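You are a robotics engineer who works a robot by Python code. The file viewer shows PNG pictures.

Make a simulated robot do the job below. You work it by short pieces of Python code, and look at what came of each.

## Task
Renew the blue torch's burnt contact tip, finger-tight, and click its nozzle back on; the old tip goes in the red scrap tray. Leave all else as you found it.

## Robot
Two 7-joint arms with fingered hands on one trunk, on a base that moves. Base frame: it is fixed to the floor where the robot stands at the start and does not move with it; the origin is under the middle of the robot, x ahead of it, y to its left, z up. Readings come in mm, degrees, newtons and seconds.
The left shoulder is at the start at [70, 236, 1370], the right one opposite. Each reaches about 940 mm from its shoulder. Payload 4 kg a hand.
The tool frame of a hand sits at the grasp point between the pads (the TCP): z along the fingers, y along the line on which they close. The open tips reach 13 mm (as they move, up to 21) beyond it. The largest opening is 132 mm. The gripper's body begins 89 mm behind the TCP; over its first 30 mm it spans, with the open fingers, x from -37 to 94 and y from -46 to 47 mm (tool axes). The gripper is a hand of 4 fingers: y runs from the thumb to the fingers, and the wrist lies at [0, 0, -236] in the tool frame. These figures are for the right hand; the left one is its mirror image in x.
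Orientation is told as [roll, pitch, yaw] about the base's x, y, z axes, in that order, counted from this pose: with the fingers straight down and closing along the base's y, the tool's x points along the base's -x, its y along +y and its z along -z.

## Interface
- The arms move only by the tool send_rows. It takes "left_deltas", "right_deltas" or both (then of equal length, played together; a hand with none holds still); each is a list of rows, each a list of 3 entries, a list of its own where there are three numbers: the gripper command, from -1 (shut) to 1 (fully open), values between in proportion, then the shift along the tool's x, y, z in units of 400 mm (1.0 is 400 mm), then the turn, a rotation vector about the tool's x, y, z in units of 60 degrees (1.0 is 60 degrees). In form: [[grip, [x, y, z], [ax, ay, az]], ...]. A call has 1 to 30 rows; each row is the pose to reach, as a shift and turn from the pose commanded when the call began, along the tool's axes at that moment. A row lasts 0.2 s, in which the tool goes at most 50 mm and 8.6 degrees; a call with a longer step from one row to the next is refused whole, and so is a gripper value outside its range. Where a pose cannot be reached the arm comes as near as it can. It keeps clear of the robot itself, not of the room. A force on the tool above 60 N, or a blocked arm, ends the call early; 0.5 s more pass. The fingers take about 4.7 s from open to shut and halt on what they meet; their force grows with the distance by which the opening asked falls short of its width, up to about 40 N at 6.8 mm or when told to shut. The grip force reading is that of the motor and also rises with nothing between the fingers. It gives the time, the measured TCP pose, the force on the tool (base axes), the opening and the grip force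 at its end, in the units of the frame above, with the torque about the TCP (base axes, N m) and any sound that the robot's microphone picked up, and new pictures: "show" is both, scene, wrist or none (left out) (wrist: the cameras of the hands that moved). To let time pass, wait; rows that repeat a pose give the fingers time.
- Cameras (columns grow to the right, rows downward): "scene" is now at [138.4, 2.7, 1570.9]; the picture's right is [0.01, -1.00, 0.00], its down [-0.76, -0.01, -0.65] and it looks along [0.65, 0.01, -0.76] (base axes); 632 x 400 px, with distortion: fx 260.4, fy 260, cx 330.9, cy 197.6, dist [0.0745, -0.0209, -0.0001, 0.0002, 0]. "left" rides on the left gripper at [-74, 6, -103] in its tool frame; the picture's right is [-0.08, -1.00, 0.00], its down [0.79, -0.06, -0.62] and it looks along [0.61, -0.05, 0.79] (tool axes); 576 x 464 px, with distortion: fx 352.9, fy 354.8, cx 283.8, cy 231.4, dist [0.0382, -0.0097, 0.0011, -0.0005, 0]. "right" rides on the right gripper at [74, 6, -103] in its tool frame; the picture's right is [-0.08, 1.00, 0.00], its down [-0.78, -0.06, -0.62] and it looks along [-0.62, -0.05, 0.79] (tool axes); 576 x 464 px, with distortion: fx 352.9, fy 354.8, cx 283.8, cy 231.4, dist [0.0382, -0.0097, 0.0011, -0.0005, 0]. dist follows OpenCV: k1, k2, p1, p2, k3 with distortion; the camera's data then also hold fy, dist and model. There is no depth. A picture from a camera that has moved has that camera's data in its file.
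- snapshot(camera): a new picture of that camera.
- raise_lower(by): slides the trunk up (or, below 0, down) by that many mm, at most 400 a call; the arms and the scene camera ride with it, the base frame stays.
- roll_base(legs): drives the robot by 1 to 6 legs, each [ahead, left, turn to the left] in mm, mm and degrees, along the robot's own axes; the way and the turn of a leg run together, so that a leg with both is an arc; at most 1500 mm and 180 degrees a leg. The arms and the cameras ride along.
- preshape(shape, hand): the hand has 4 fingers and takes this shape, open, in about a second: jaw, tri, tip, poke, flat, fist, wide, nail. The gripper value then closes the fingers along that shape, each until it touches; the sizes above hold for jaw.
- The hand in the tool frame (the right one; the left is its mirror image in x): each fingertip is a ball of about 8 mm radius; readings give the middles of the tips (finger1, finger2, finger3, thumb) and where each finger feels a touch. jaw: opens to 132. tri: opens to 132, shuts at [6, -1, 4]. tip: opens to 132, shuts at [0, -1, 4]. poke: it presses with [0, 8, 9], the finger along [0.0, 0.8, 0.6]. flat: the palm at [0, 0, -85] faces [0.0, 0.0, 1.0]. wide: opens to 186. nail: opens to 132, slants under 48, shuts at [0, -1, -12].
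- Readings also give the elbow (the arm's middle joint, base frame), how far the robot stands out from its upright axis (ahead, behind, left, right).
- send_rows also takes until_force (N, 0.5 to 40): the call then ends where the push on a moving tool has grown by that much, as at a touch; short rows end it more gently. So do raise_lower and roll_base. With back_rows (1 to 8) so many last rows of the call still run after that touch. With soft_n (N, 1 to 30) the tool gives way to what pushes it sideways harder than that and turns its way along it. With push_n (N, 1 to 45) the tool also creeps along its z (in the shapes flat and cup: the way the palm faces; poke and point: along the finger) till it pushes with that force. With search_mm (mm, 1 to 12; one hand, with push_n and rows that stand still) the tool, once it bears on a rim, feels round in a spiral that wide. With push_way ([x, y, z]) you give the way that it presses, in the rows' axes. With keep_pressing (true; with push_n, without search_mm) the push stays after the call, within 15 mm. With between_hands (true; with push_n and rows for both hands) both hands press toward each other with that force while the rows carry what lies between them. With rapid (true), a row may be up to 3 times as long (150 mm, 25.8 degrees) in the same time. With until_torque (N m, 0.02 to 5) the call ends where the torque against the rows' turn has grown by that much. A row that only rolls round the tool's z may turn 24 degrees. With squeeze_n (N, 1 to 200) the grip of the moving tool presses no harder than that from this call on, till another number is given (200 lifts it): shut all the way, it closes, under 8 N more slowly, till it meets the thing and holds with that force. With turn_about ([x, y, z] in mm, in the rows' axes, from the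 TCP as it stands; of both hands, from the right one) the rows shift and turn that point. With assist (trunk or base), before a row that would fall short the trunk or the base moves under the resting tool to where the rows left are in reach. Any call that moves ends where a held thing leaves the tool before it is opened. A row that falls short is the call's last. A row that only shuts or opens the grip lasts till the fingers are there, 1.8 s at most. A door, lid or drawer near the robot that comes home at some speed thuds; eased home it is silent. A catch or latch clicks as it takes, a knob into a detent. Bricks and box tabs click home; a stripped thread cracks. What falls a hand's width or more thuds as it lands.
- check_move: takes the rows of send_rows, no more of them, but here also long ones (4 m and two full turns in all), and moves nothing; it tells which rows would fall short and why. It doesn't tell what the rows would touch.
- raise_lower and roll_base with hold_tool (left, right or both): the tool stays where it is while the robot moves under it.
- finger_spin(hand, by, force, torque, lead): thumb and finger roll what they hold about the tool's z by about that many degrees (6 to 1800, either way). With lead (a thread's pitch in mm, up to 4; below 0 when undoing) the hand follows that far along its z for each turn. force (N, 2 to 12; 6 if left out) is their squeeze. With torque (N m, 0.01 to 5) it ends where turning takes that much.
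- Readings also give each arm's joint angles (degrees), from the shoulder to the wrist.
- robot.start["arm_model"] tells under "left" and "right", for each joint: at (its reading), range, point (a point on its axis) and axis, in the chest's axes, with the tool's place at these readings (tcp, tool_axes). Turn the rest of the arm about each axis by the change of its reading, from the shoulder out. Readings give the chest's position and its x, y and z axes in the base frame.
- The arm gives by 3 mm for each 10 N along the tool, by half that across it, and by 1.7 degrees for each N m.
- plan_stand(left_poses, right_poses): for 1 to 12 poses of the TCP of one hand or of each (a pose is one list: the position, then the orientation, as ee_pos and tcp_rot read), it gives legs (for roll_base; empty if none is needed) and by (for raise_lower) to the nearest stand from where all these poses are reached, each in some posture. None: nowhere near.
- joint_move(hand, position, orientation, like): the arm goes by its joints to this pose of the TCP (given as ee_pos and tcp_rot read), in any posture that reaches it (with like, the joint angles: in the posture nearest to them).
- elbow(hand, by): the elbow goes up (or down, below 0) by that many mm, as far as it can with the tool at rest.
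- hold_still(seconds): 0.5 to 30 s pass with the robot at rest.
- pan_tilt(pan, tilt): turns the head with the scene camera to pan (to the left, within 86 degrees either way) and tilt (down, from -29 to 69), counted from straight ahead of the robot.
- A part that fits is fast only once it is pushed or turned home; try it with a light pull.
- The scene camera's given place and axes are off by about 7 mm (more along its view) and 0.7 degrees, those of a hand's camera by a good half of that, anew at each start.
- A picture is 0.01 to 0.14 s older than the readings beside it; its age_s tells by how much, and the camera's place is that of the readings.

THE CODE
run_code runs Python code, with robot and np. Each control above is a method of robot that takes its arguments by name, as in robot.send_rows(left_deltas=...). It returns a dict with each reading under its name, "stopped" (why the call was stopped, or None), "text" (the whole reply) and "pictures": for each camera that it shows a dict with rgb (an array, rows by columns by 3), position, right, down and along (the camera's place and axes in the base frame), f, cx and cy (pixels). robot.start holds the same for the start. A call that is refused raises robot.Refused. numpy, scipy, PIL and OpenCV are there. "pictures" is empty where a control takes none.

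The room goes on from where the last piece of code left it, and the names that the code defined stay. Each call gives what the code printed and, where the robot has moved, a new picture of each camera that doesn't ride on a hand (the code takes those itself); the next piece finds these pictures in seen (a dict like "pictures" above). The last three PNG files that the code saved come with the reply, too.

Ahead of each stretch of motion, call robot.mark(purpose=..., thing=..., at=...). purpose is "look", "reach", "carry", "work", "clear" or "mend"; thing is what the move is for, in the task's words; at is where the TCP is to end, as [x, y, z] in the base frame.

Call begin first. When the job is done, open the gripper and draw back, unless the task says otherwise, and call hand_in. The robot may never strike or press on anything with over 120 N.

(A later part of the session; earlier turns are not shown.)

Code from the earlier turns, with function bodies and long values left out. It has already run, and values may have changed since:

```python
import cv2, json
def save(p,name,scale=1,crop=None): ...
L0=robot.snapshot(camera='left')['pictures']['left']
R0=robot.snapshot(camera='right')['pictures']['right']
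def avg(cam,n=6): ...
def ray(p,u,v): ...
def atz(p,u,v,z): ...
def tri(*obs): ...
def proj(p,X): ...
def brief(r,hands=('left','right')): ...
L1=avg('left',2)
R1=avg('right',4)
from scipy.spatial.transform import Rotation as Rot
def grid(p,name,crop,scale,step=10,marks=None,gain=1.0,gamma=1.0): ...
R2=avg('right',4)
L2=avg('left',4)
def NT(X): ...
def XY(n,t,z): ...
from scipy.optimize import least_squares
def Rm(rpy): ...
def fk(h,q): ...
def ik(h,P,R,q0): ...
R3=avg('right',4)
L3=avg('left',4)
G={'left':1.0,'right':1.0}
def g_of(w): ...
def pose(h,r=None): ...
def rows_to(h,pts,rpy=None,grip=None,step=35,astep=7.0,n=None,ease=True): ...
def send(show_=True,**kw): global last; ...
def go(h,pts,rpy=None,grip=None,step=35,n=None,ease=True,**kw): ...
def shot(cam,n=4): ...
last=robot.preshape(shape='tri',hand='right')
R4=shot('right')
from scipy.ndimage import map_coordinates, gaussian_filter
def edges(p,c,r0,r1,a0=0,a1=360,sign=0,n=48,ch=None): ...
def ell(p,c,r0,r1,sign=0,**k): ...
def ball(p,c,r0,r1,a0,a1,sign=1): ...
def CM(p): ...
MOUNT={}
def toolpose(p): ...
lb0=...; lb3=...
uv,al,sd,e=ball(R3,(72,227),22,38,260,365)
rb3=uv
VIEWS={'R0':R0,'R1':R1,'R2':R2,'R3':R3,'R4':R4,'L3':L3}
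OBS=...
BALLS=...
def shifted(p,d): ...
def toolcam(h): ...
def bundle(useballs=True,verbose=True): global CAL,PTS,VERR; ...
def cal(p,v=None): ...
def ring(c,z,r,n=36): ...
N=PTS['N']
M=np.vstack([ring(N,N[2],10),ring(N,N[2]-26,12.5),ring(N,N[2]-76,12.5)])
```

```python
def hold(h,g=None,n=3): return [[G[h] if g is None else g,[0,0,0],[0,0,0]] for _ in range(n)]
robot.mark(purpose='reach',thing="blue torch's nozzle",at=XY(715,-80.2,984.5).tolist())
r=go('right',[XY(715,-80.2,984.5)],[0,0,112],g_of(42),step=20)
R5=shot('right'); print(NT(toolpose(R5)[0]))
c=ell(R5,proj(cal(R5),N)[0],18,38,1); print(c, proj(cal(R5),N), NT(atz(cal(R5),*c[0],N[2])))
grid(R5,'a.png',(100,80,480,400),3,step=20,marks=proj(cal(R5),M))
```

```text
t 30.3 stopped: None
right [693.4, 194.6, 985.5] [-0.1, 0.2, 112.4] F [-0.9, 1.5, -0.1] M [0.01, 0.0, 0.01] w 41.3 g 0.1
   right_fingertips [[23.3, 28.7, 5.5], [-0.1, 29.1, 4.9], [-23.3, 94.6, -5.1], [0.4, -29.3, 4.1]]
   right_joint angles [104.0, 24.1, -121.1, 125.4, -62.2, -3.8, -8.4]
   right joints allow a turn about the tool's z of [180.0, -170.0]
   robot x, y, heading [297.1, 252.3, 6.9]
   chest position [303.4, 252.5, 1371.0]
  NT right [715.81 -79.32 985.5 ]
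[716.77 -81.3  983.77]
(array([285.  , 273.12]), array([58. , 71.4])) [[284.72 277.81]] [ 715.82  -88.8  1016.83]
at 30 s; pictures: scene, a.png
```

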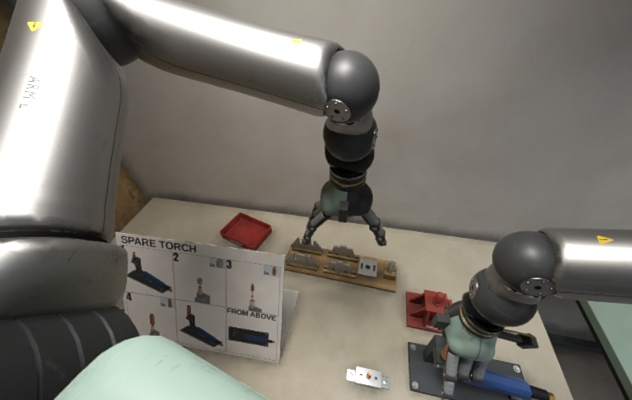

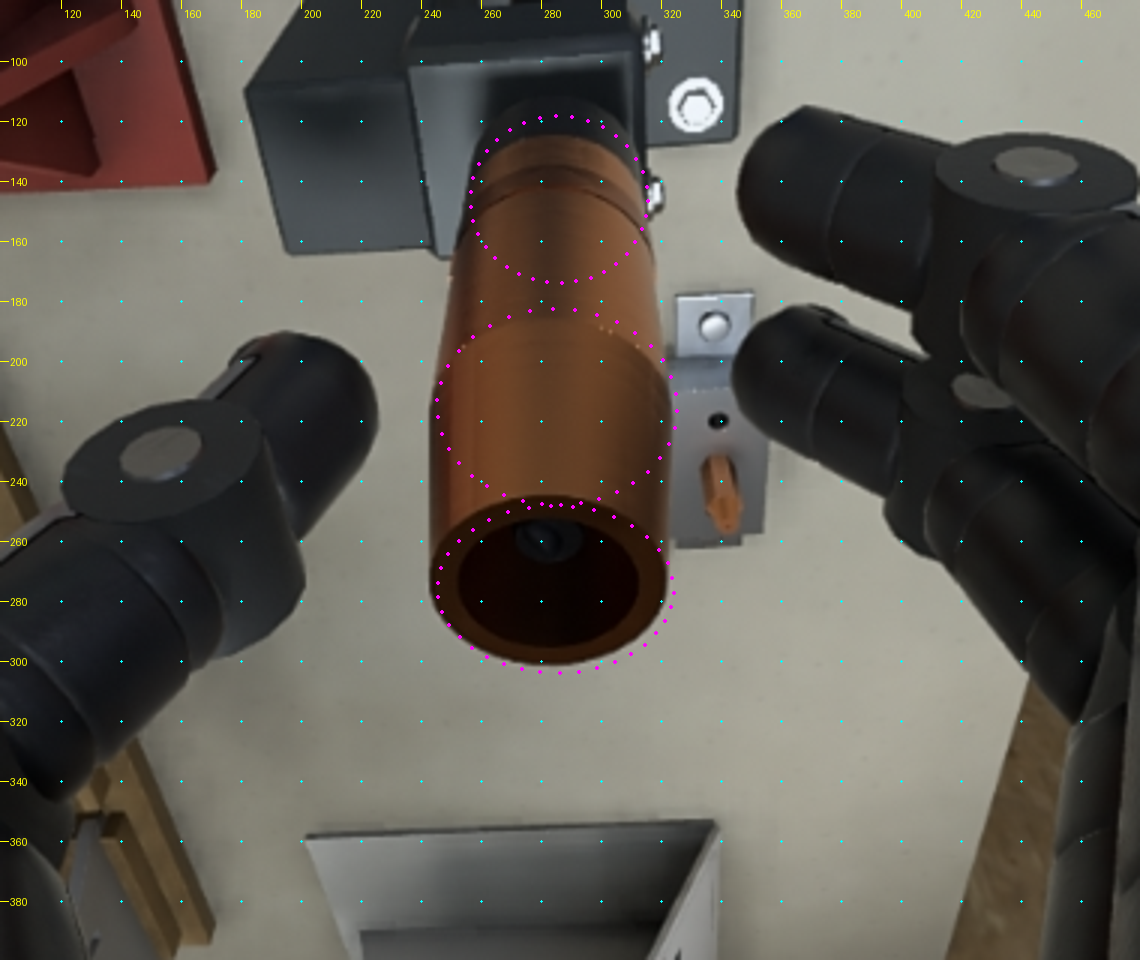

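```python
a=np.radians(38.1); b=np.arctan2(6,74)
Mr=np.array([[-np.sin(b),np.cos(b),0],[-np.cos(a)*np.cos(b),-np.cos(a)*np.sin(b),-np.sin(a)],[-np.sin(a)*np.cos(b),-np.sin(a)*np.sin(b),np.cos(a)]]).T
Ml=np.diag([-1,1,1])@Mr@np.diag([-1,1,1])
for p in (R3,R4,R5): print(Rot.from_matrix(Mr.T@p['R'].T@CM(p)).as_rotvec(degrees=True))
print(Rot.from_matrix(Mr.T@MOUNT['right'][1]).as_rotvec(degrees=True),Rot.from_matrix(Ml.T@MOUNT['left'][1]).as_rotvec(degrees=True))
MOUNT={'right':(np.array([74.,6,-103]),Mr),'left':(np.array([-74.,6,-103]),Ml)}
r=send(right_deltas=hold('right',-1,4))
print(r['text'])
R6=shot('right'); grid(R6,'a.png',(100,80,480,400),3,step=20)
```

```text
[ 0.13  0.15 -0.23]
[ 0.13  0.01 -0.17]
[-0.01  0.11 -0.09]
[-0.01  0.14 -0.12] [ 0.03 -0.1   0.01]
t 33.4 stopped: None
right [694.9, 194.8, 983.6] [0.0, -0.2, 112.2] F [2.1, 1.1, -0.2] M [0.04, 0.06, 0.03] w 13.5 g 39.6
   right_mean force [1.0, 0.31, 0.03]
   right_fingertips [[22.9, -4.9, -1.3], [0.2, 19.1, 4.5], [-23.1, 84.4, 1.2], [0.2, -13.0, 1.6]]
   right_touch [[17.9, 3.9, -5.7], [1.6, 14.5, 4.8], None, [2.0, -8.3, 2.2]]
   right_joint angles [103.8, 24.3, -121.1, 125.2, -61.9, -3.9, -8.8]
   right joints allow a turn about the tool's z of [180.0, -170.0]
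   robot x, y, heading [297.1, 252.3, 6.9]
   chest position [303.2, 253.5, 1371.8]
  NT right [717.27 -79.7  983.6 ]
time: 33.4
left_ee_pos: [715.7, 456.1, 1151.0]
left_tcp_rot: [0.0, 0.2, 22.4]
left_contact_force: [0.3, 0.4, 0.2]
left_mean force: [-0.07, 0.02, 0.0]
left_moment: [-0.01, -0.02, 0.01]
left_gripper_width: 131.8
left_grasp_force: 0.0
left_shape: jaw
left_fingertips: [[-22.7, 73.4, 5.1], [1.2, 74.4, 5.6], [23.5, 74.3, 5.2], [-0.1, -76.4, 4.4]]
left_joint angles: [121.6, 35.8, -110.5, 123.1, -75.0, 20.4, -79.4]
left_elbow: [575.0, 704.6, 1522.3]
right_ee_pos: [694.9, 194.8, 983.6]
right_tcp_rot: [0.0, -0.2, 112.2]
right_contact_force: [2.1, 1.1, -0.2]
right_mean force: [1.0, 0.31, 0.03]
right_moment: [0.04, 0.06, 0.03]
right_gripper_width: 13.5
right_grasp_force: 39.6
right_shape: tri
right_fingertips: [[22.9, -4.9, -1.3], [0.2, 19.1, 4.5], [-23.1, 84.4, 1.2], [0.2, -13.0, 1.6]]
right_touch: [[17.9, 3.9, -5.7], [1.6, 14.5, 4.8], -, [2.0, -8.3, 2.2]]
right_joint angles: [103.8, 24.3, -121.1, 125.2, -61.9, -3.9, -8.8]
right_elbow: [729.9, -49.6, 1434.5]
right joints allow a turn about the tool's z of: [180.0, -170.0]
trunk travel left (down, up): [-850.0, 90.0]
robot x, y, heading: [297.1, 252.3, 6.9]
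stands out: [537.0, 288.0, 491.0, 429.0]
chest position: [303.2, 253.5, 1371.8]
chest axes: [[0.9925, 0.1223, -0.0042], [-0.1223, 0.9925, -0.0005], [0.0042, 0.001, 1.0]]
head pan, tilt: [25.0, 45.1]
at 33 s; pictures: scene, a.png
```

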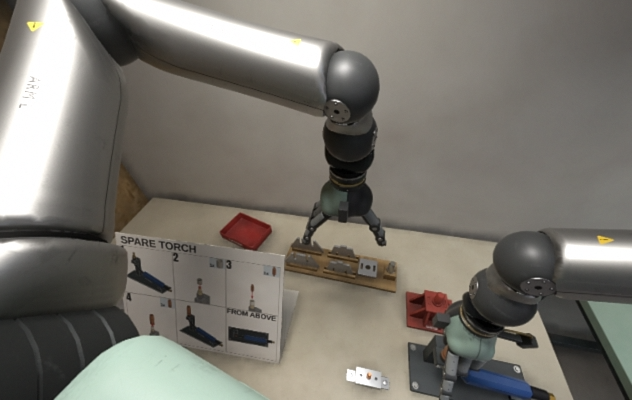

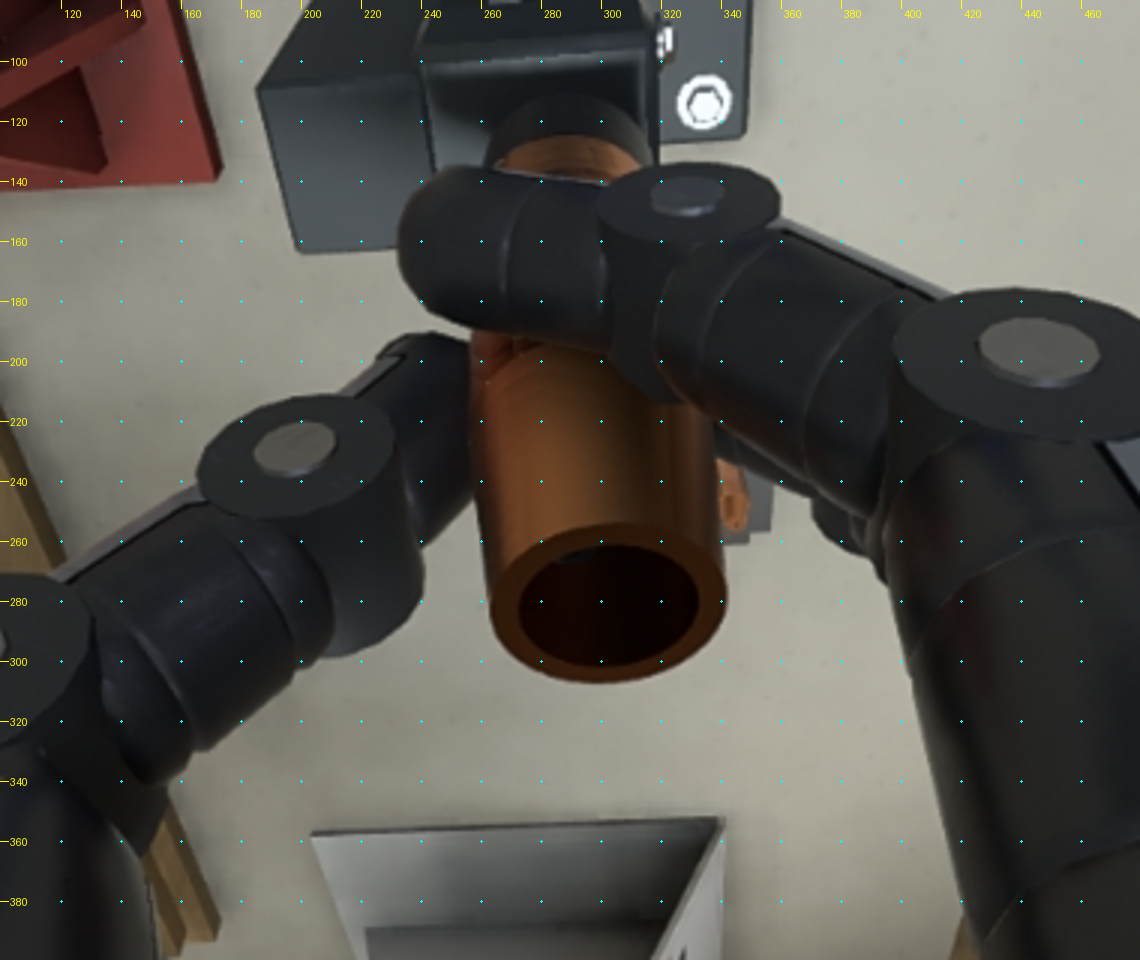

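```python
def circ3(p,c,r0,r1,sign,rad,X0,ax=(0,0,1),a0=0,a1=360,ch=(1,0,0)):
    e=edges(p,c,r0,r1,a0,a1,sign,n=72,ch=ch); ax=np.array(ax,float); ax/=np.linalg.norm(ax)
    rs=[ray(p,u,v) for u,v in e]; o=rs[0][0]; D=np.array([d for _,d in rs])
    def f(X):
        Q=o+D*((X-o)@ax/(D@ax))[:,None]; return np.linalg.norm(Q-X,axis=1)-rad
    s=least_squares(f,X0,loss='soft_l1',f_scale=.08); return s.x,np.median(abs(s.fun))
def incam(p):
    q=shifted(toolcam(p['cam']),CAL[p['cam']]); q['rgb']=p['rgb']; return q
def fused(p):
    m,M=MOUNT[p['cam']]; q=dict(p)
    if 'tcp' in p:
        q['position']=(p['position']+p['tcp']+p['R']@m)/2
        U,_,V=np.linalg.svd(CM(p)+p['R']@M); q['right'],q['down'],q['along']=(U@V).T
    return q
VIEWS.update(R3=fused(R3),R4=fused(R4),R5=fused(R5),R6=fused(R6),L3=fused(L3))
OBS['R5']=dict(B=(331.5,114.3),H1=(339,219.8),N=(282.5,274),P1=(195,164.3),P2=(181.3,110.7),T=(342,254.5))
OBS['R6']=dict(B=(334.4,113.3),P1=(198.5,163.7),P2=(185.2,110))
bundle()
print(circ3(incam(R5),(282.5,273.5),17,34,1,7.5,[8,0,-33]),circ3(incam(R6),(302.5,281.5),16,34,1,7.5,[8,0,-33],ax=(.045,-.058,1)))
for v,p in(('R5',R5),('R6',R6)):
    t,R=toolpose(shifted(VIEWS[v],VERR[v])); print(v,NT(t),NT(p['tcp']),NT(toolpose(p)[0]),R.T@(PTS['N']-t),R.T@(PTS['N']-[0,0,68]-t))
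L5=shot('left'); grid(L5,'a.png',(480,175,570,270),9,marks=proj(cal(L3,'L3'),M))
```

```text
chi2 73.88982440577081 dof 77
right [ 0.49 -1.72  7.18 -0.33 -0.37 -0.19] +- [0.38 0.34 0.52 0.1  0.11 0.13]
left [ 1.04  0.4   3.92 -0.19  0.4   0.33] +- [0.75 0.63 0.62 0.17 0.18 0.15]
A [ 682.84 -294.13  808.65] +- [1.39 0.88 2.2 ]
B [682.59 -48.43 808.45] +- [0.49 0.48 1.41]
C [763.51 -48.46 808.43] +- [0.6  0.63 1.44]
H1 [675.78  45.66 819.12] +- [0.57 0.58 1.34]
H2 [675.85  81.73 818.88] +- [0.63 0.65 1.43]
K [ 545.65 -403.64  798.47] +- [2.1  1.67 3.67]
N [ 715.6   -86.71 1017.83] +- [0.35 0.38 0.62]
O [ 715.51  -86.27 1011.83] +- [0.37 0.45 0.87]
P1 [760.35 -72.84 926.24] +- [0.41 0.49 0.87]
P2 [760.14 -99.11 926.62] +- [0.42 0.47 0.93]
T [675.95  63.99 846.25] +- [0.58 0.57 1.21]
(array([ 22.74,   1.61, -48.64]), np.float64(0.11623561430525431)) (array([ 14.1 ,   5.16, -43.68]), np.float64(0.35569786049309826))
R5 [715.72 -79.99 985.23] [715.81 -79.32 985.5 ] [715.74 -81.15 984.77] [  6.81   0.14 -32.58] [ 6.62  0.18 35.42]
R6 [717.82 -79.64 984.01] [717.27 -79.7  983.6 ] [718.31 -79.07 984.64] [  6.98   2.24 -33.84] [ 7.13  2.28 34.16]
at 33 s; pictures: a.png
```

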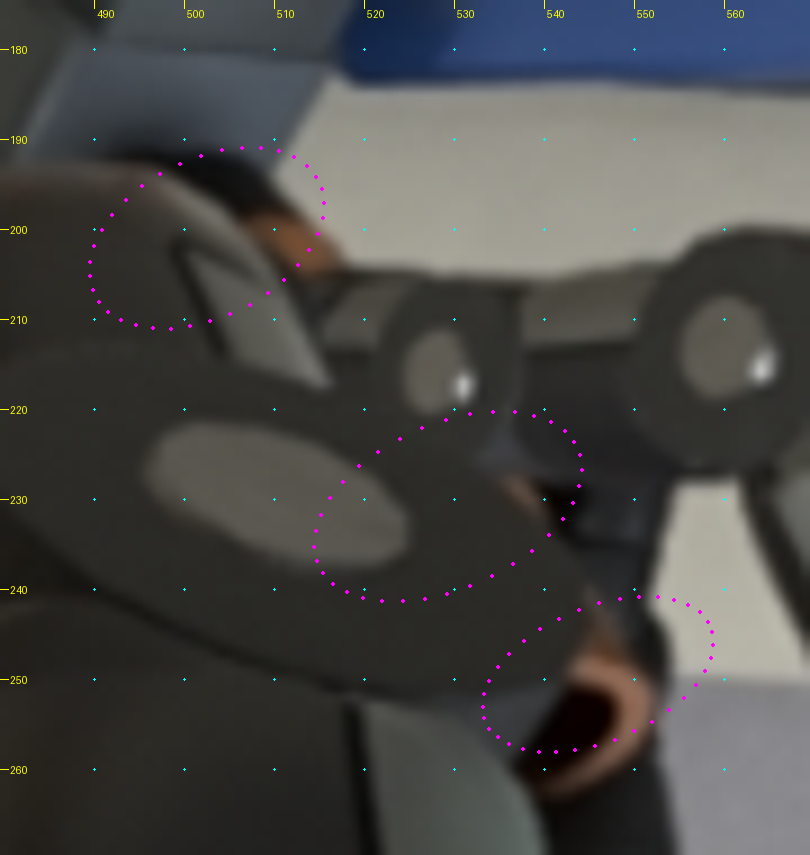

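```python
top=atz(incam(R6),302.5,282,-34.0); bot=np.array([7.1,2.3,34.2]); ax=(bot-top)/np.linalg.norm(bot-top)
rv=np.degrees(np.cross(ax,[0,0,1])); print(top,ax,rv)
Rc=Rot.from_rotvec(rv,degrees=True).as_matrix(); sh=bot-Rc@bot; print(sh)
NOZ=dict(top=top,bot=bot,ax=ax)
robot.mark(purpose='work',thing="blue torch's nozzle",at=XY(718,-80,1075).tolist())
rows=[[-1,(sh*.5/400).tolist(),(rv*.5/60).tolist()],[-1,(sh/400).tolist(),(rv/60).tolist()]]
for dz in (2,4,6,8,10,12,14): rows.append([-1,((sh+[0,0,-dz])/400).tolist(),(rv/60).tolist()])
r=send(right_deltas=rows,until_force=38)
R7=shot('right'); grid(R7,'a.png',(100,60,480,400),3,step=20)
L6=shot('left'); grid(L6,'b.png',(470,155,576,290),7)
```

```text
[  5.08   5.13 -34.  ] [ 0.03 -0.04  1.  ] [-2.38 -1.69  0.  ]
[ 1.01 -1.42 -0.07]
t 35.7 stopped: None
right [695.2, 193.7, 999.2] [2.0, -1.8, 112.3] F [3.3, 1.0, -2.6] M [0.03, -0.03, 0.01] w 13.4 g 39.9
   right_fingertips [[23.1, -3.5, 1.1], [-0.3, 20.5, 4.8], [-22.9, 85.7, -0.6], [0.9, -12.6, 0.9]]
   right_touch [[18.1, 6.1, -3.8], [0.5, 16.9, 5.3], None, [2.1, -5.7, 0.2]]
   right_joint angles [105.1, 26.2, -119.7, 124.7, -62.1, 0.8, -10.7]
   right joints allow a turn about the tool's z of [180.0, -170.0]
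   robot x, y, heading [297.1, 252.2, 6.9]
   chest position [303.1, 253.1, 1371.8]
   heard pop
  NT right [717.14 -80.83 999.2 ]
at 36 s; pictures: scene, a.png, b.png
```

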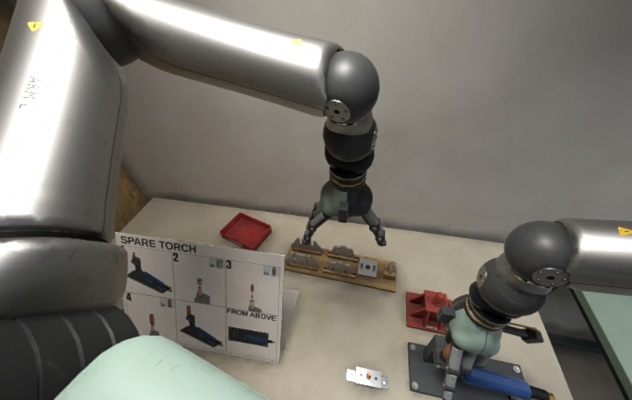

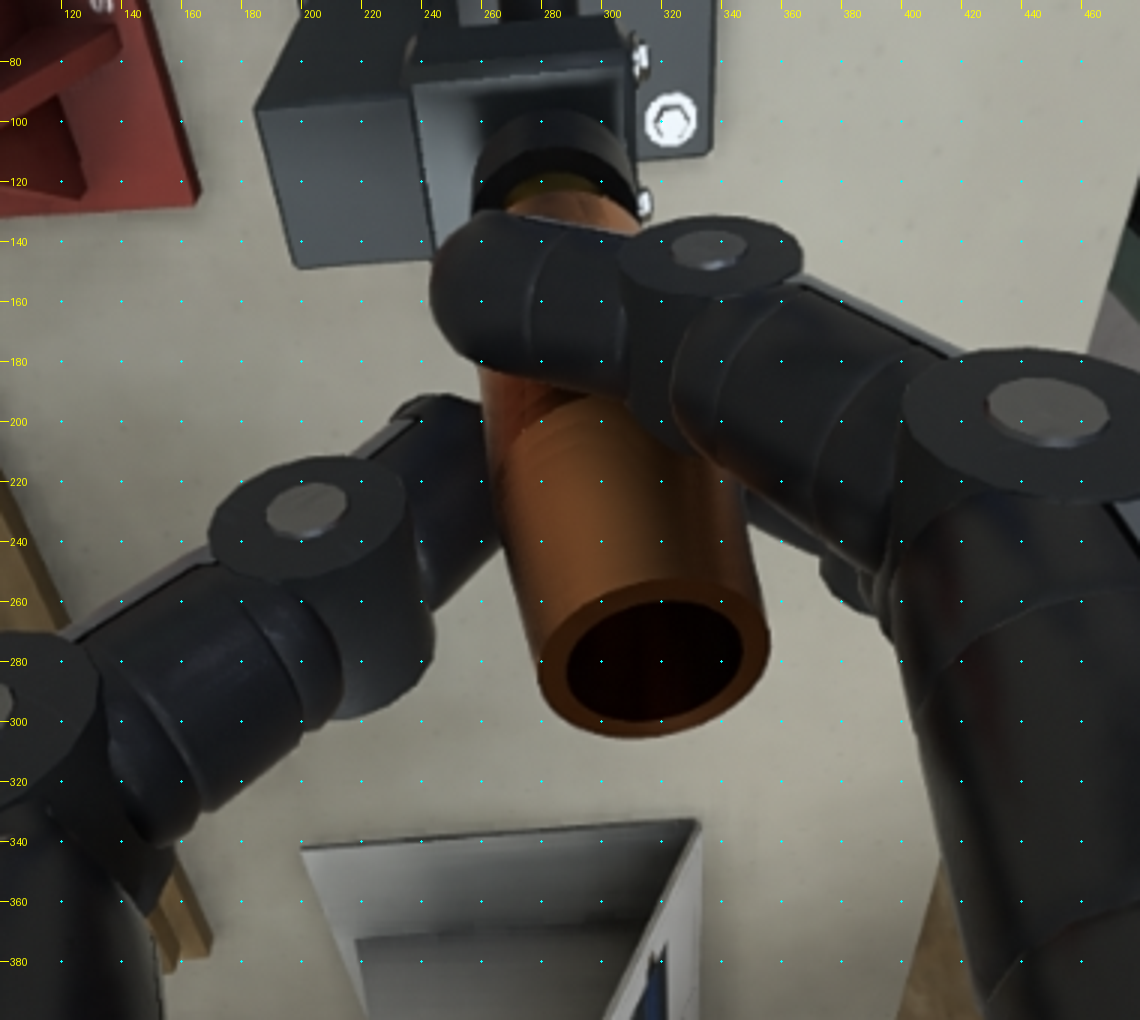

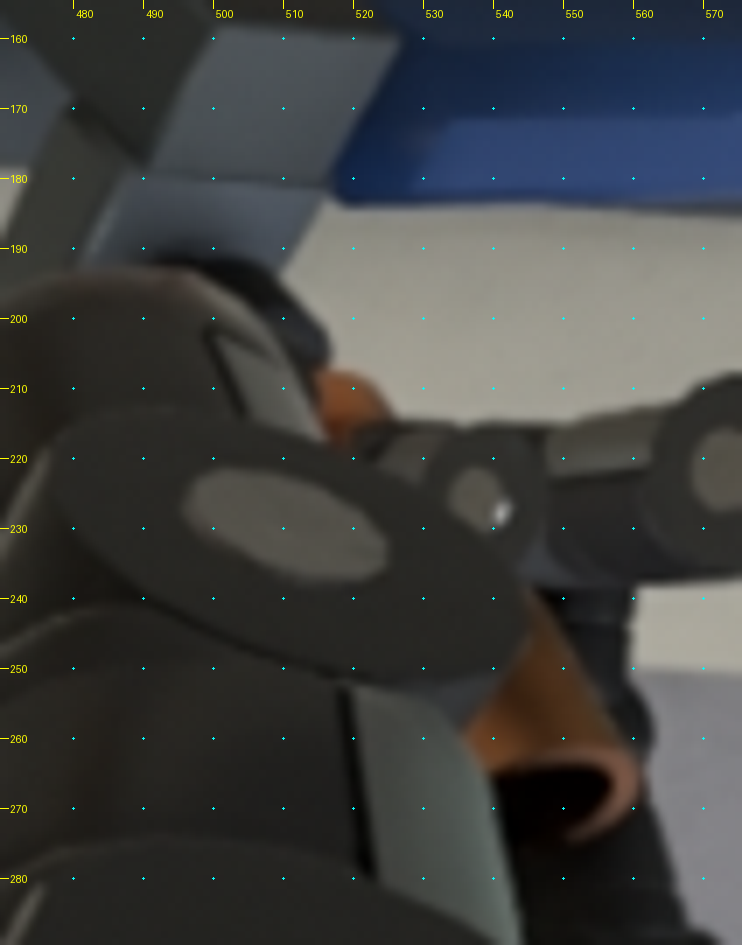

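```python
r=send(right_deltas=hold('right',-1,4),squeeze_n=16)
R8=shot('right'); grid(R8,'a.png',(100,60,480,400),3,step=20)
L7=shot('left'); grid(L7,'b.png',(470,155,576,290),7)
```

```text
t 36.8 stopped: None
right [696.5, 194.2, 1000.3] [2.0, -1.7, 112.3] F [3.8, 0.2, -1.5] M [0.02, -0.03, 0.01] w 13.5 g 16.7
   right_mean force [3.79, 0.02, -1.54]
   right_fingertips [[22.6, 0.0, 1.9], [0.2, 22.3, 4.9], [-22.9, 85.7, -0.6], [0.0, -13.2, 1.7]]
   right_touch [[17.3, 6.0, -1.7], [0.7, 16.3, 4.6], None, [1.6, -5.8, 2.4]]
   right_joint angles [105.2, 26.2, -119.7, 124.7, -62.2, 0.9, -10.7]
   right joints allow a turn about the tool's z of [180.0, -170.0]
   robot x, y, heading [297.1, 252.3, 6.9]
   chest position [302.9, 253.0, 1371.8]
  NT right [ 718.53  -80.85 1000.3 ]
at 37 s; pictures: scene, a.png, b.png
```

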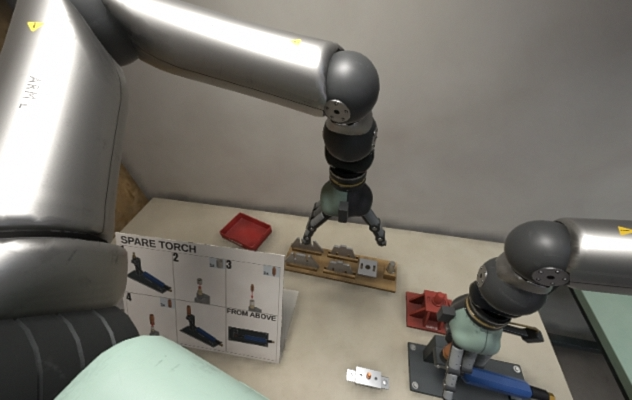

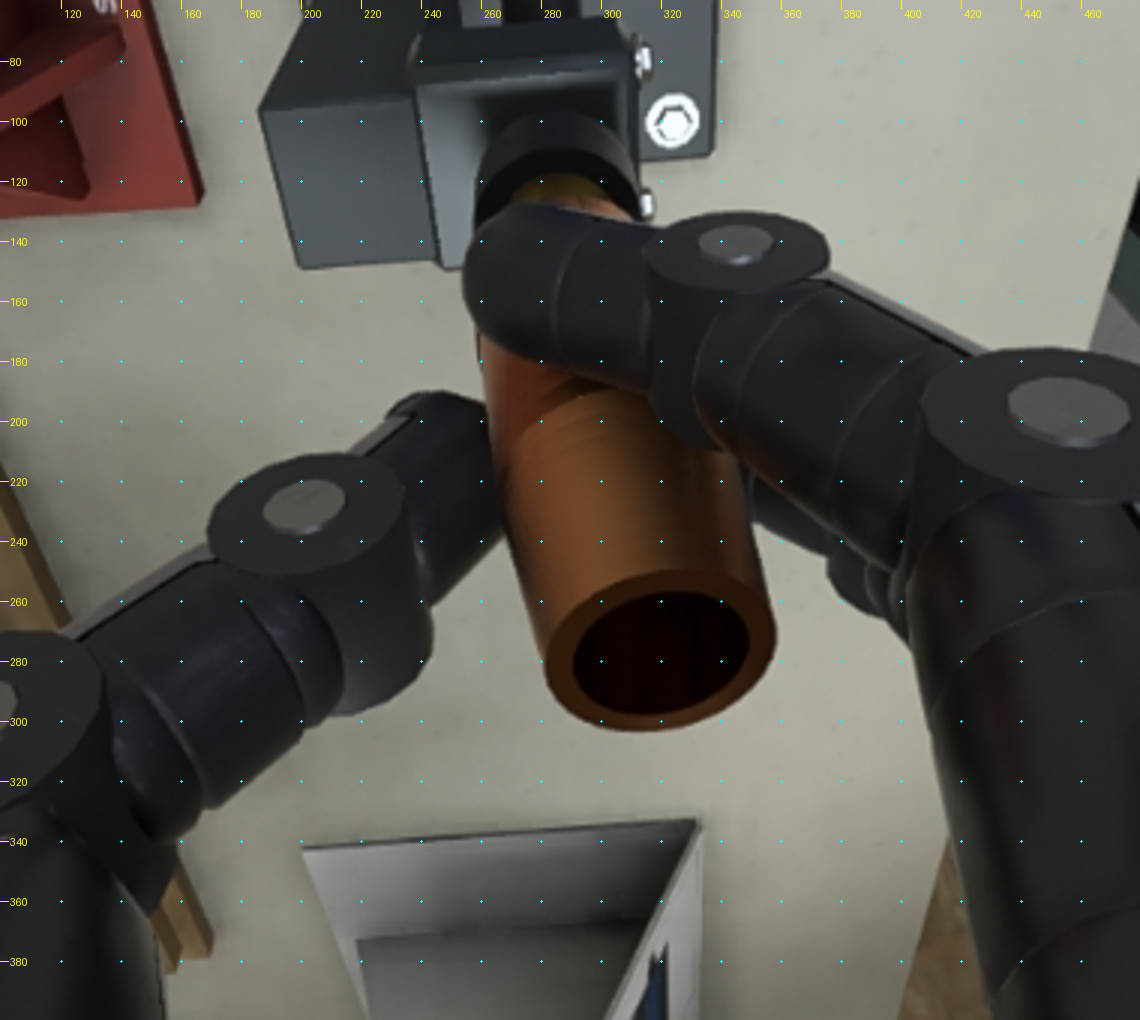

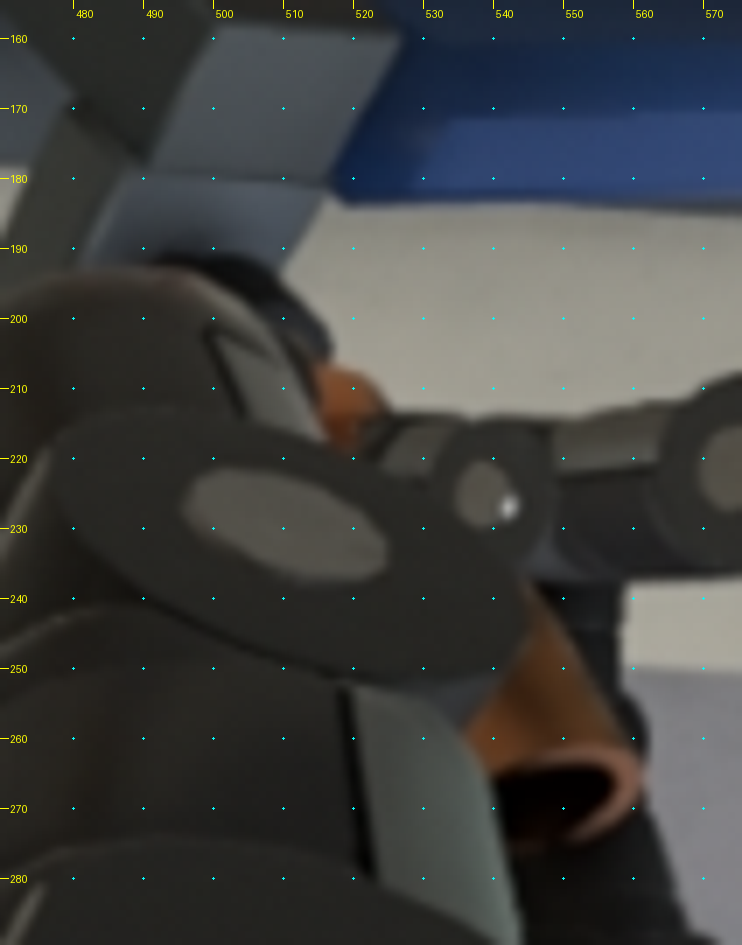

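```python
def nozfit(q,rings,sil,x0,extra=None):
    def un(x):
        ax=np.array([x[3],x[4],1.]); return x[:3],ax/np.linalg.norm(ax)
    def f(x):
        T,ax=un(x); r=[]
        for s,rad,pts in rings:
            C=T+ax*s
            for u,v in pts:
                o,d=ray(q,u,v); Q=o+d*((C-o)@ax/(d@ax)); r.append(np.linalg.norm(Q-C)-rad)
        for rad,u,v in sil:
            o,d=ray(q,u,v); n=np.cross(d,ax); r.append(abs((T-o)@n)/np.linalg.norm(n)-rad)
        if extra: r+=extra(T,ax)
        return np.array(r)
    s=least_squares(f,x0); T,ax=un(s.x); return T,ax,s.fun
q=incam(R5)
print(nozfit(q,[(0,10,[(242.7,274),(322,272),(283,244.3),(282,301)]),(0,7.5,[(252,274),(312.5,273),(283,251.7),(282,295.3)]),(23,12.5,[(283,186.7),(255,197)]),(68,12.5,[(286,124.3)])],[(12.5,249.5,180),(12.5,319,180)],[7,0,-33,0,0]))
q=incam(R8)
T8,ax8,res=nozfit(q,[(0,10,[(281.5,281),(358,272),(324,249.5),(314,303)]),(0,7.5,[(290.7,280),(349,273),(322,256),(316,298)]),(23,12.5,[(303,189.5),(270,207)]),(68,12.5,[(290,124)])],[(12.5,260,182),(12.5,264,215),(12.5,346,213)],[7,9,-33,0,-.1]); print(T8,ax8,res)
t,R=toolpose(fused(R8)); print(NT(t+R@T8),NT(t+R@(T8+68*ax8)))
print('tri top',[NT(tri((cal(fused(R8)),319.8,277.3),(cal(fused(L7)),548.5,268.8))[0])])
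def ring3(C,ax,r,n=36):
    e1=np.cross(ax,[0,1,0]); e1/=np.linalg.norm(e1); e2=np.cross(ax,e1); a=np.linspace(0,2*np.pi,n,endpoint=False)
    return C+r*(np.outer(np.cos(a),e1)+np.outer(np.sin(a),e2))
def nozmodel(T,ax): return np.vstack([ring3(T,ax,10),ring3(T+23*ax,ax,12.5),ring3(T+68*ax,ax,12.5)])
grid(R8,'a.png',(220,90,400,320),5,step=20,marks=proj(q,nozmodel(T8,ax8)),gamma=.7)
```

```text
(array([  6.41,   0.13, -32.44]), array([-0.01,  0.01,  1.  ]), array([ 0.16,  0.08,  0.16, -0.07,  0.29,  0.16,  0.33,  0.16, -0.33,
       -0.47,  0.28, -0.07, -0.21]))
[  4.46   9.61 -32.36] [ 0.03 -0.12  0.99] [-0.08 -0.02 -0.12 -0.18  0.06  0.13  0.28  0.26 -0.28  0.28  0.05 -0.03
 -0.1  -0.06]
[ 710.13  -85.91 1032.21] [715.69 -85.82 964.43]
tri top [array([ 710.36,  -86.4 , 1032.2 ])]
at 37 s; pictures: a.png
```

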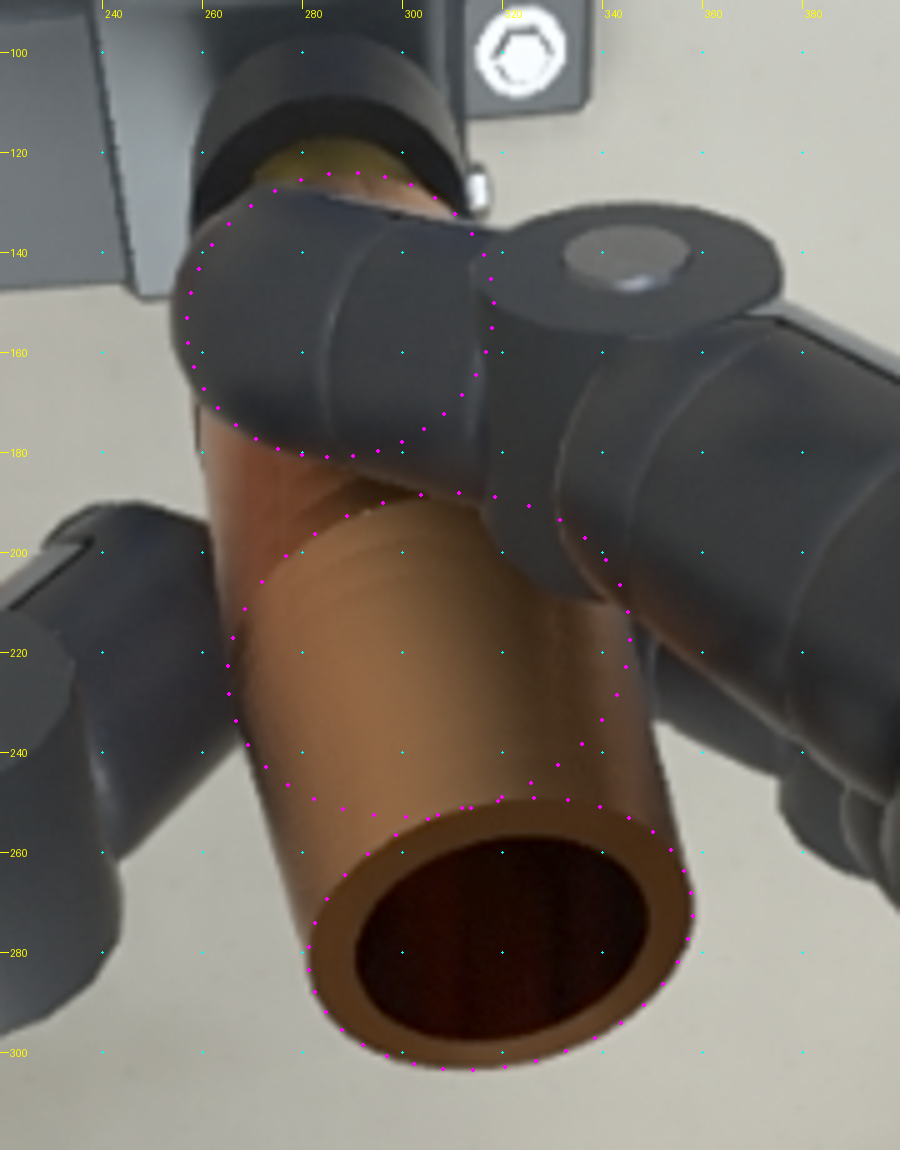

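```python
t,R=toolpose(fused(R8)); dn=R.T@np.array([0,0,-1.]); bot=T8+68*ax8
rv=np.degrees(np.cross(ax8,dn)); Rc=Rot.from_rotvec(rv,degrees=True).as_matrix(); sh=bot-Rc@bot+R.T@XY(0,-0.5,0); print(rv,sh)
rows=[[-1,(sh*.5/400).tolist(),(rv*.5/60).tolist()],[-1,((sh-dn)/400).tolist(),(rv/60).tolist()]]
for dz in (4,8,13,18,23): rows.append([-1,((sh-dn*dz)/400).tolist(),(rv/60).tolist()])
r=send(right_deltas=rows,until_force=10)
R9=shot('right'); grid(R9,'a.png',(180,50,420,320),4,step=20,marks=proj(q,nozmodel(T8,ax8)),gamma=.7)
L8=shot('left'); grid(L8,'b.png',(470,155,576,310),7)
```

```text
[-4.68  0.03  0.14] [ 0.49 -2.88  0.24]
t 38.6 stopped: None
right [698.2, 194.7, 1021.6] [7.1, -1.7, 111.9] F [-0.1, -1.0, -0.8] M [0.01, 0.02, 0.01] w 13.4 g 15.7
   right_fingertips [[23.1, 1.2, 2.3], [0.2, 22.3, 4.9], [-22.9, 85.7, -0.6], [0.0, -13.2, 1.7]]
   right_touch [[18.3, 6.2, -2.4], [2.0, 15.7, 5.1], None, [2.0, -5.6, 2.2]]
   right_joint angles [107.1, 25.7, -117.7, 121.4, -64.9, 10.0, -12.4]
   right joints allow a turn about the tool's z of [180.0, -160.0]
   robot x, y, heading [297.1, 252.3, 6.9]
   chest position [302.5, 252.2, 1371.6]
  NT right [ 720.3   -81.03 1021.6 ]
at 39 s; pictures: scene, a.png, b.png
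```

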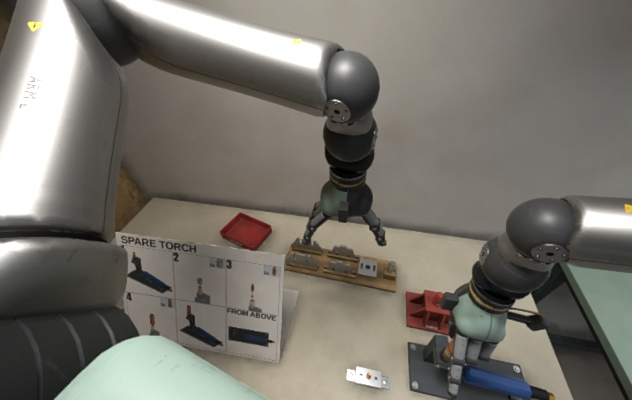

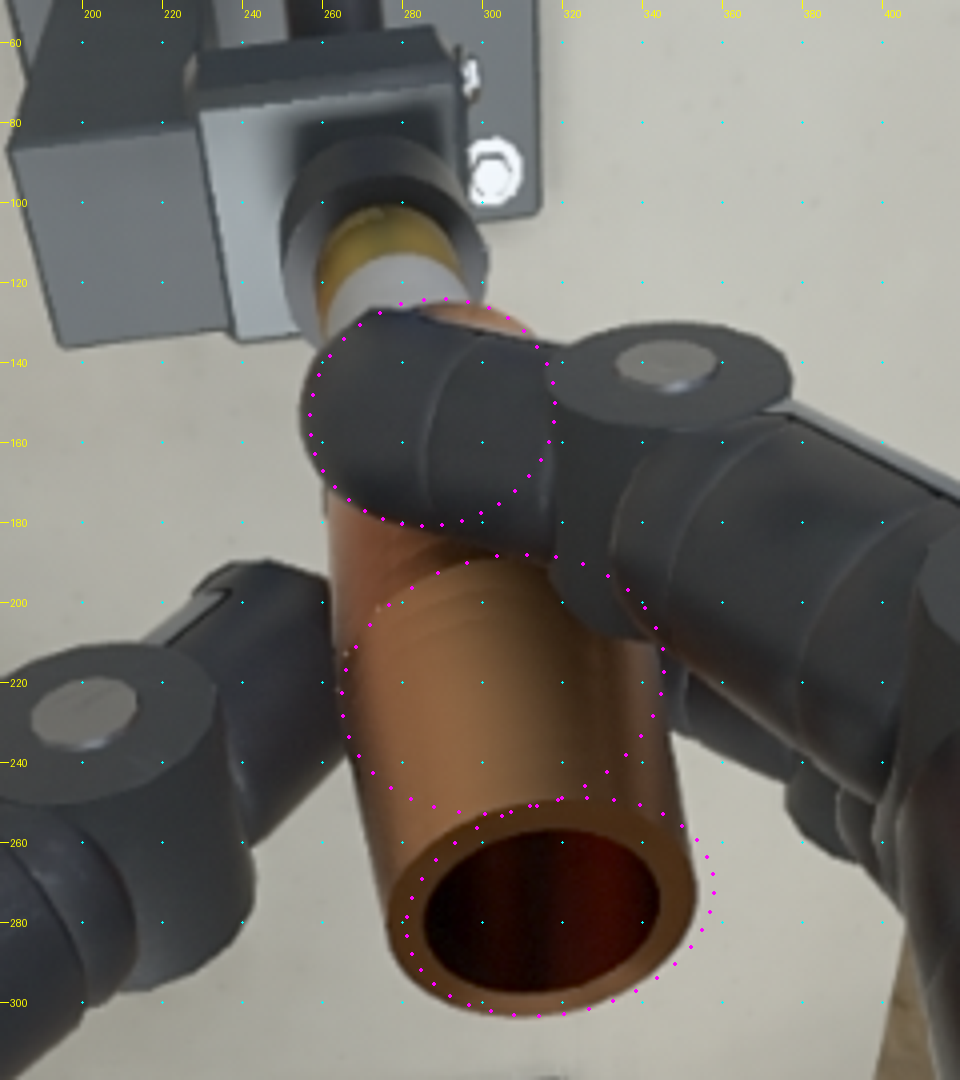

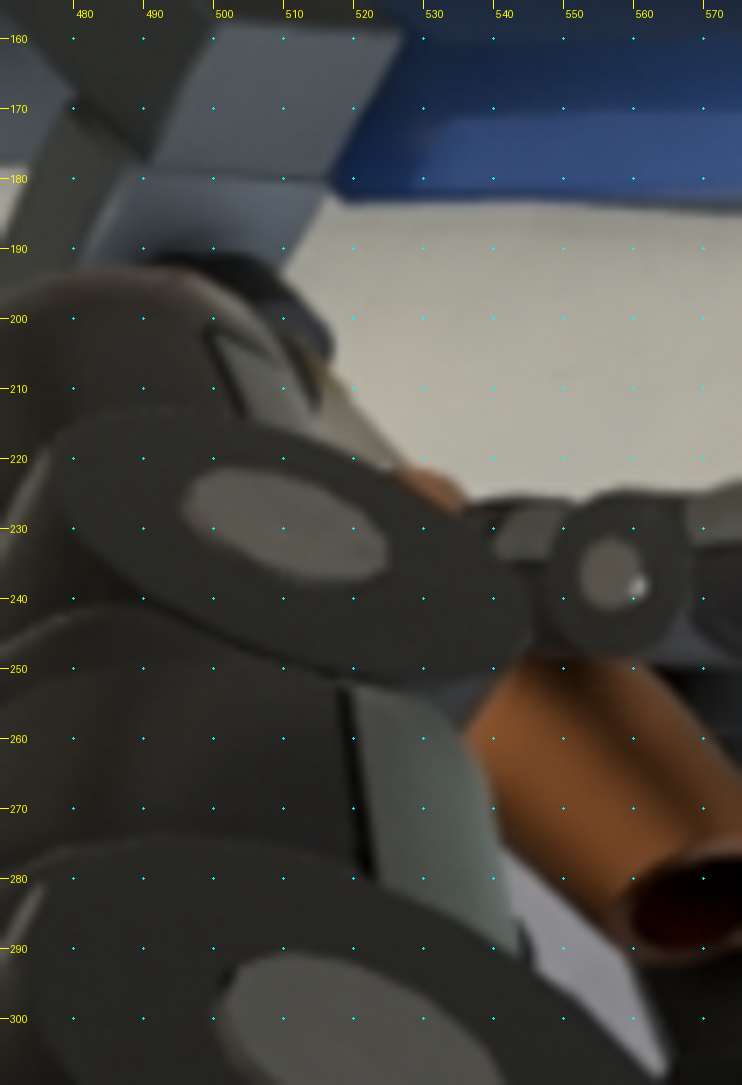

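```python
RSEAT=dict(pos=np.array(last['right_ee_pos']),rot=list(last['right_tcp_rot']))
robot.mark(purpose='carry',thing="blue torch's nozzle",at=XY(720,-285,1068).tolist())
t,R=toolpose(fused(R9))
path=[(0,0,8),(0,0,20),(0,0,33),(0,-2,44),(0,-14,51),(0,-42,52),(0,-80,51),(0,-120,49),(0,-158,47),(0,-188,46),(0,-204,46)]
r=send(right_deltas=[[-1,(R.T@XY(*p)/400).tolist(),[0,0,0]] for p in path])
R10=shot('right'); save(R10,'a.png',2)
robot.mark(purpose='reach',thing='burnt contact tip',at=XY(715.6,-86.5,1000).tolist())
last=robot.preshape(shape='tip',hand='left')
rows=rows_to('left',[XY(745,-30,1100),XY(715.6,-86.5,1050)],[0,0,112],g_of(32))
print(robot.check_move(left_deltas=rows)['text'])
print(proj(cal(fused(R10)),PTS['O']))
u,v=proj(cal(fused(R10)),PTS['O'])[0].astype(int); grid(R10,'b.png',(u-40,v-90,u+40,v+20),9,gamma=.8)
```

```text
t 41.9 stopped: None
right [772.9, 5.8, 1067.7] [7.0, -1.8, 111.8] F [-0.2, -0.2, -0.9] M [0.02, 0.01, -0.04] w 13.4 g 16.1
   right_fingertips [[23.1, 1.2, 2.3], [0.2, 22.3, 4.9], [-22.9, 85.7, -0.6], [0.0, -13.2, 1.7]]
   right_touch [[17.9, 6.4, -2.6], [0.7, 16.6, 5.0], None, [2.5, -6.1, 2.5]]
   right_joint angles [120.2, 51.4, -128.9, 115.9, -72.9, 16.3, -45.8]
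   right joints allow a turn about the tool's z of [220.0, -130.0]
   robot x, y, heading [297.1, 252.3, 6.9]
   chest position [302.5, 251.2, 1369.3]
  NT right [ 718.79 -284.16 1067.7 ]
every row is in reach
left fingertips at the last pose, as now bent (base frame): [[593.0, 173.0, 1061.0], [626.0, 162.0, 1045.0], [610.0, 130.0, 1061.0], [766.0, 217.0, 1047.0]]
[[299.07 369.07]]
at 43 s; pictures: scene, a.png, b.png
```

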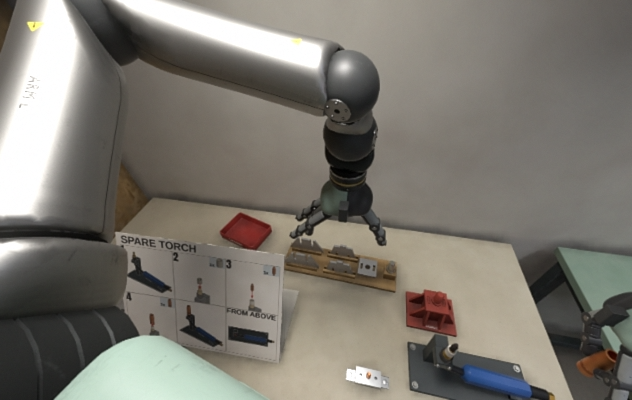

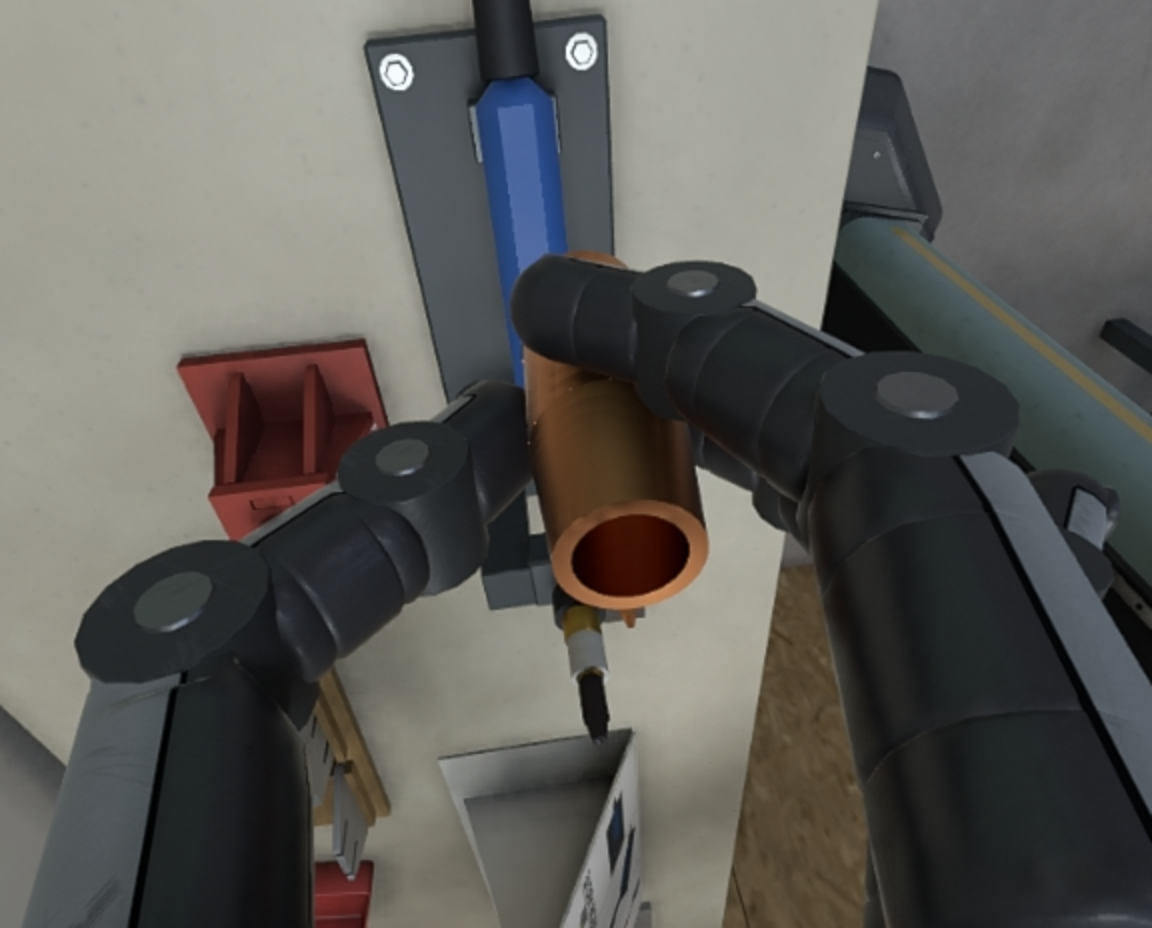

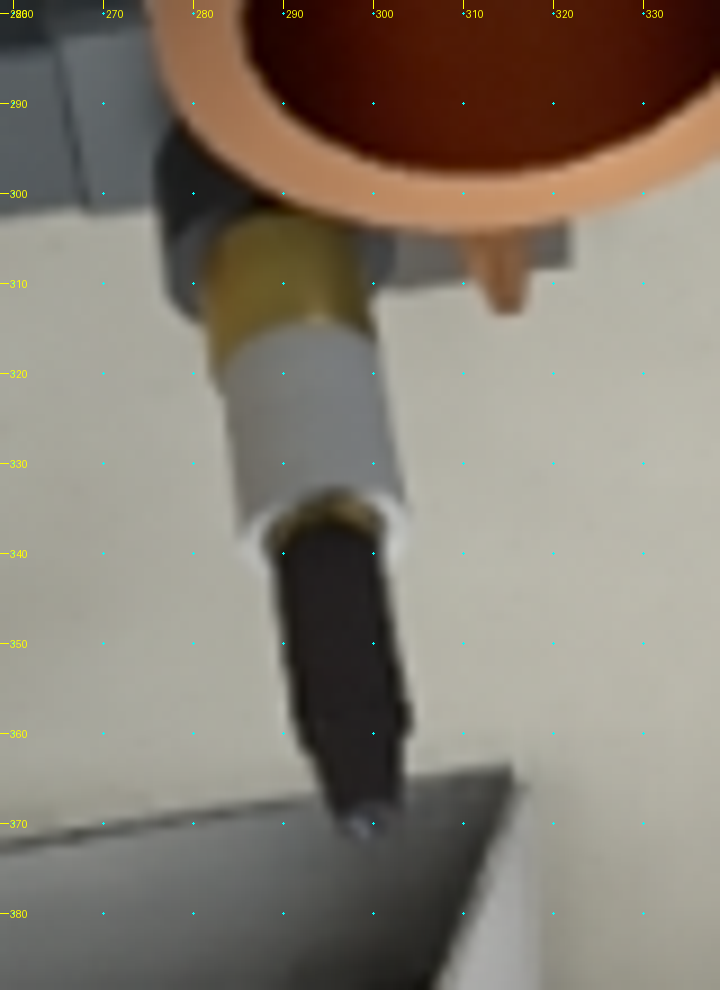

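```python
r=send(left_deltas=rows)
L9=shot('left'); save(L9,'a.png',2)
R11=shot('right'); save(R11,'b.png',2)
u,v=proj(cal(fused(L9)),PTS['O'])[0]; print(u,v); u=int(u);v=int(v)
grid(L9,'c.png',(u-70,v-100,u+90,v+30),7,gamma=.6)
```

```text
t 46.9 stopped: None
left [695.8, 188.0, 1051.0] [-0.2, -0.2, 111.8] F [-0.5, 1.1, 0.1] M [0.02, -0.02, -0.03] w 31.7 g 0.1
   left_fingertips [[-22.8, 101.2, -9.8], [0.0, 23.8, 4.8], [22.6, 101.0, -9.5], [-0.2, -25.3, 4.6]]
   left_joint angles [105.4, -7.4, -105.9, 100.9, -69.9, 11.4, 32.9]
   left joints allow a turn about the tool's z of [190.0, -140.0]
   robot x, y, heading [297.1, 252.3, 6.9]
   chest position [303.4, 248.7, 1370.5]
  NT left [ 715.56  -86.34 1051.  ]
278.61508076114995 164.16386505003635
at 47 s; pictures: scene, a.png, b.png, c.png
```

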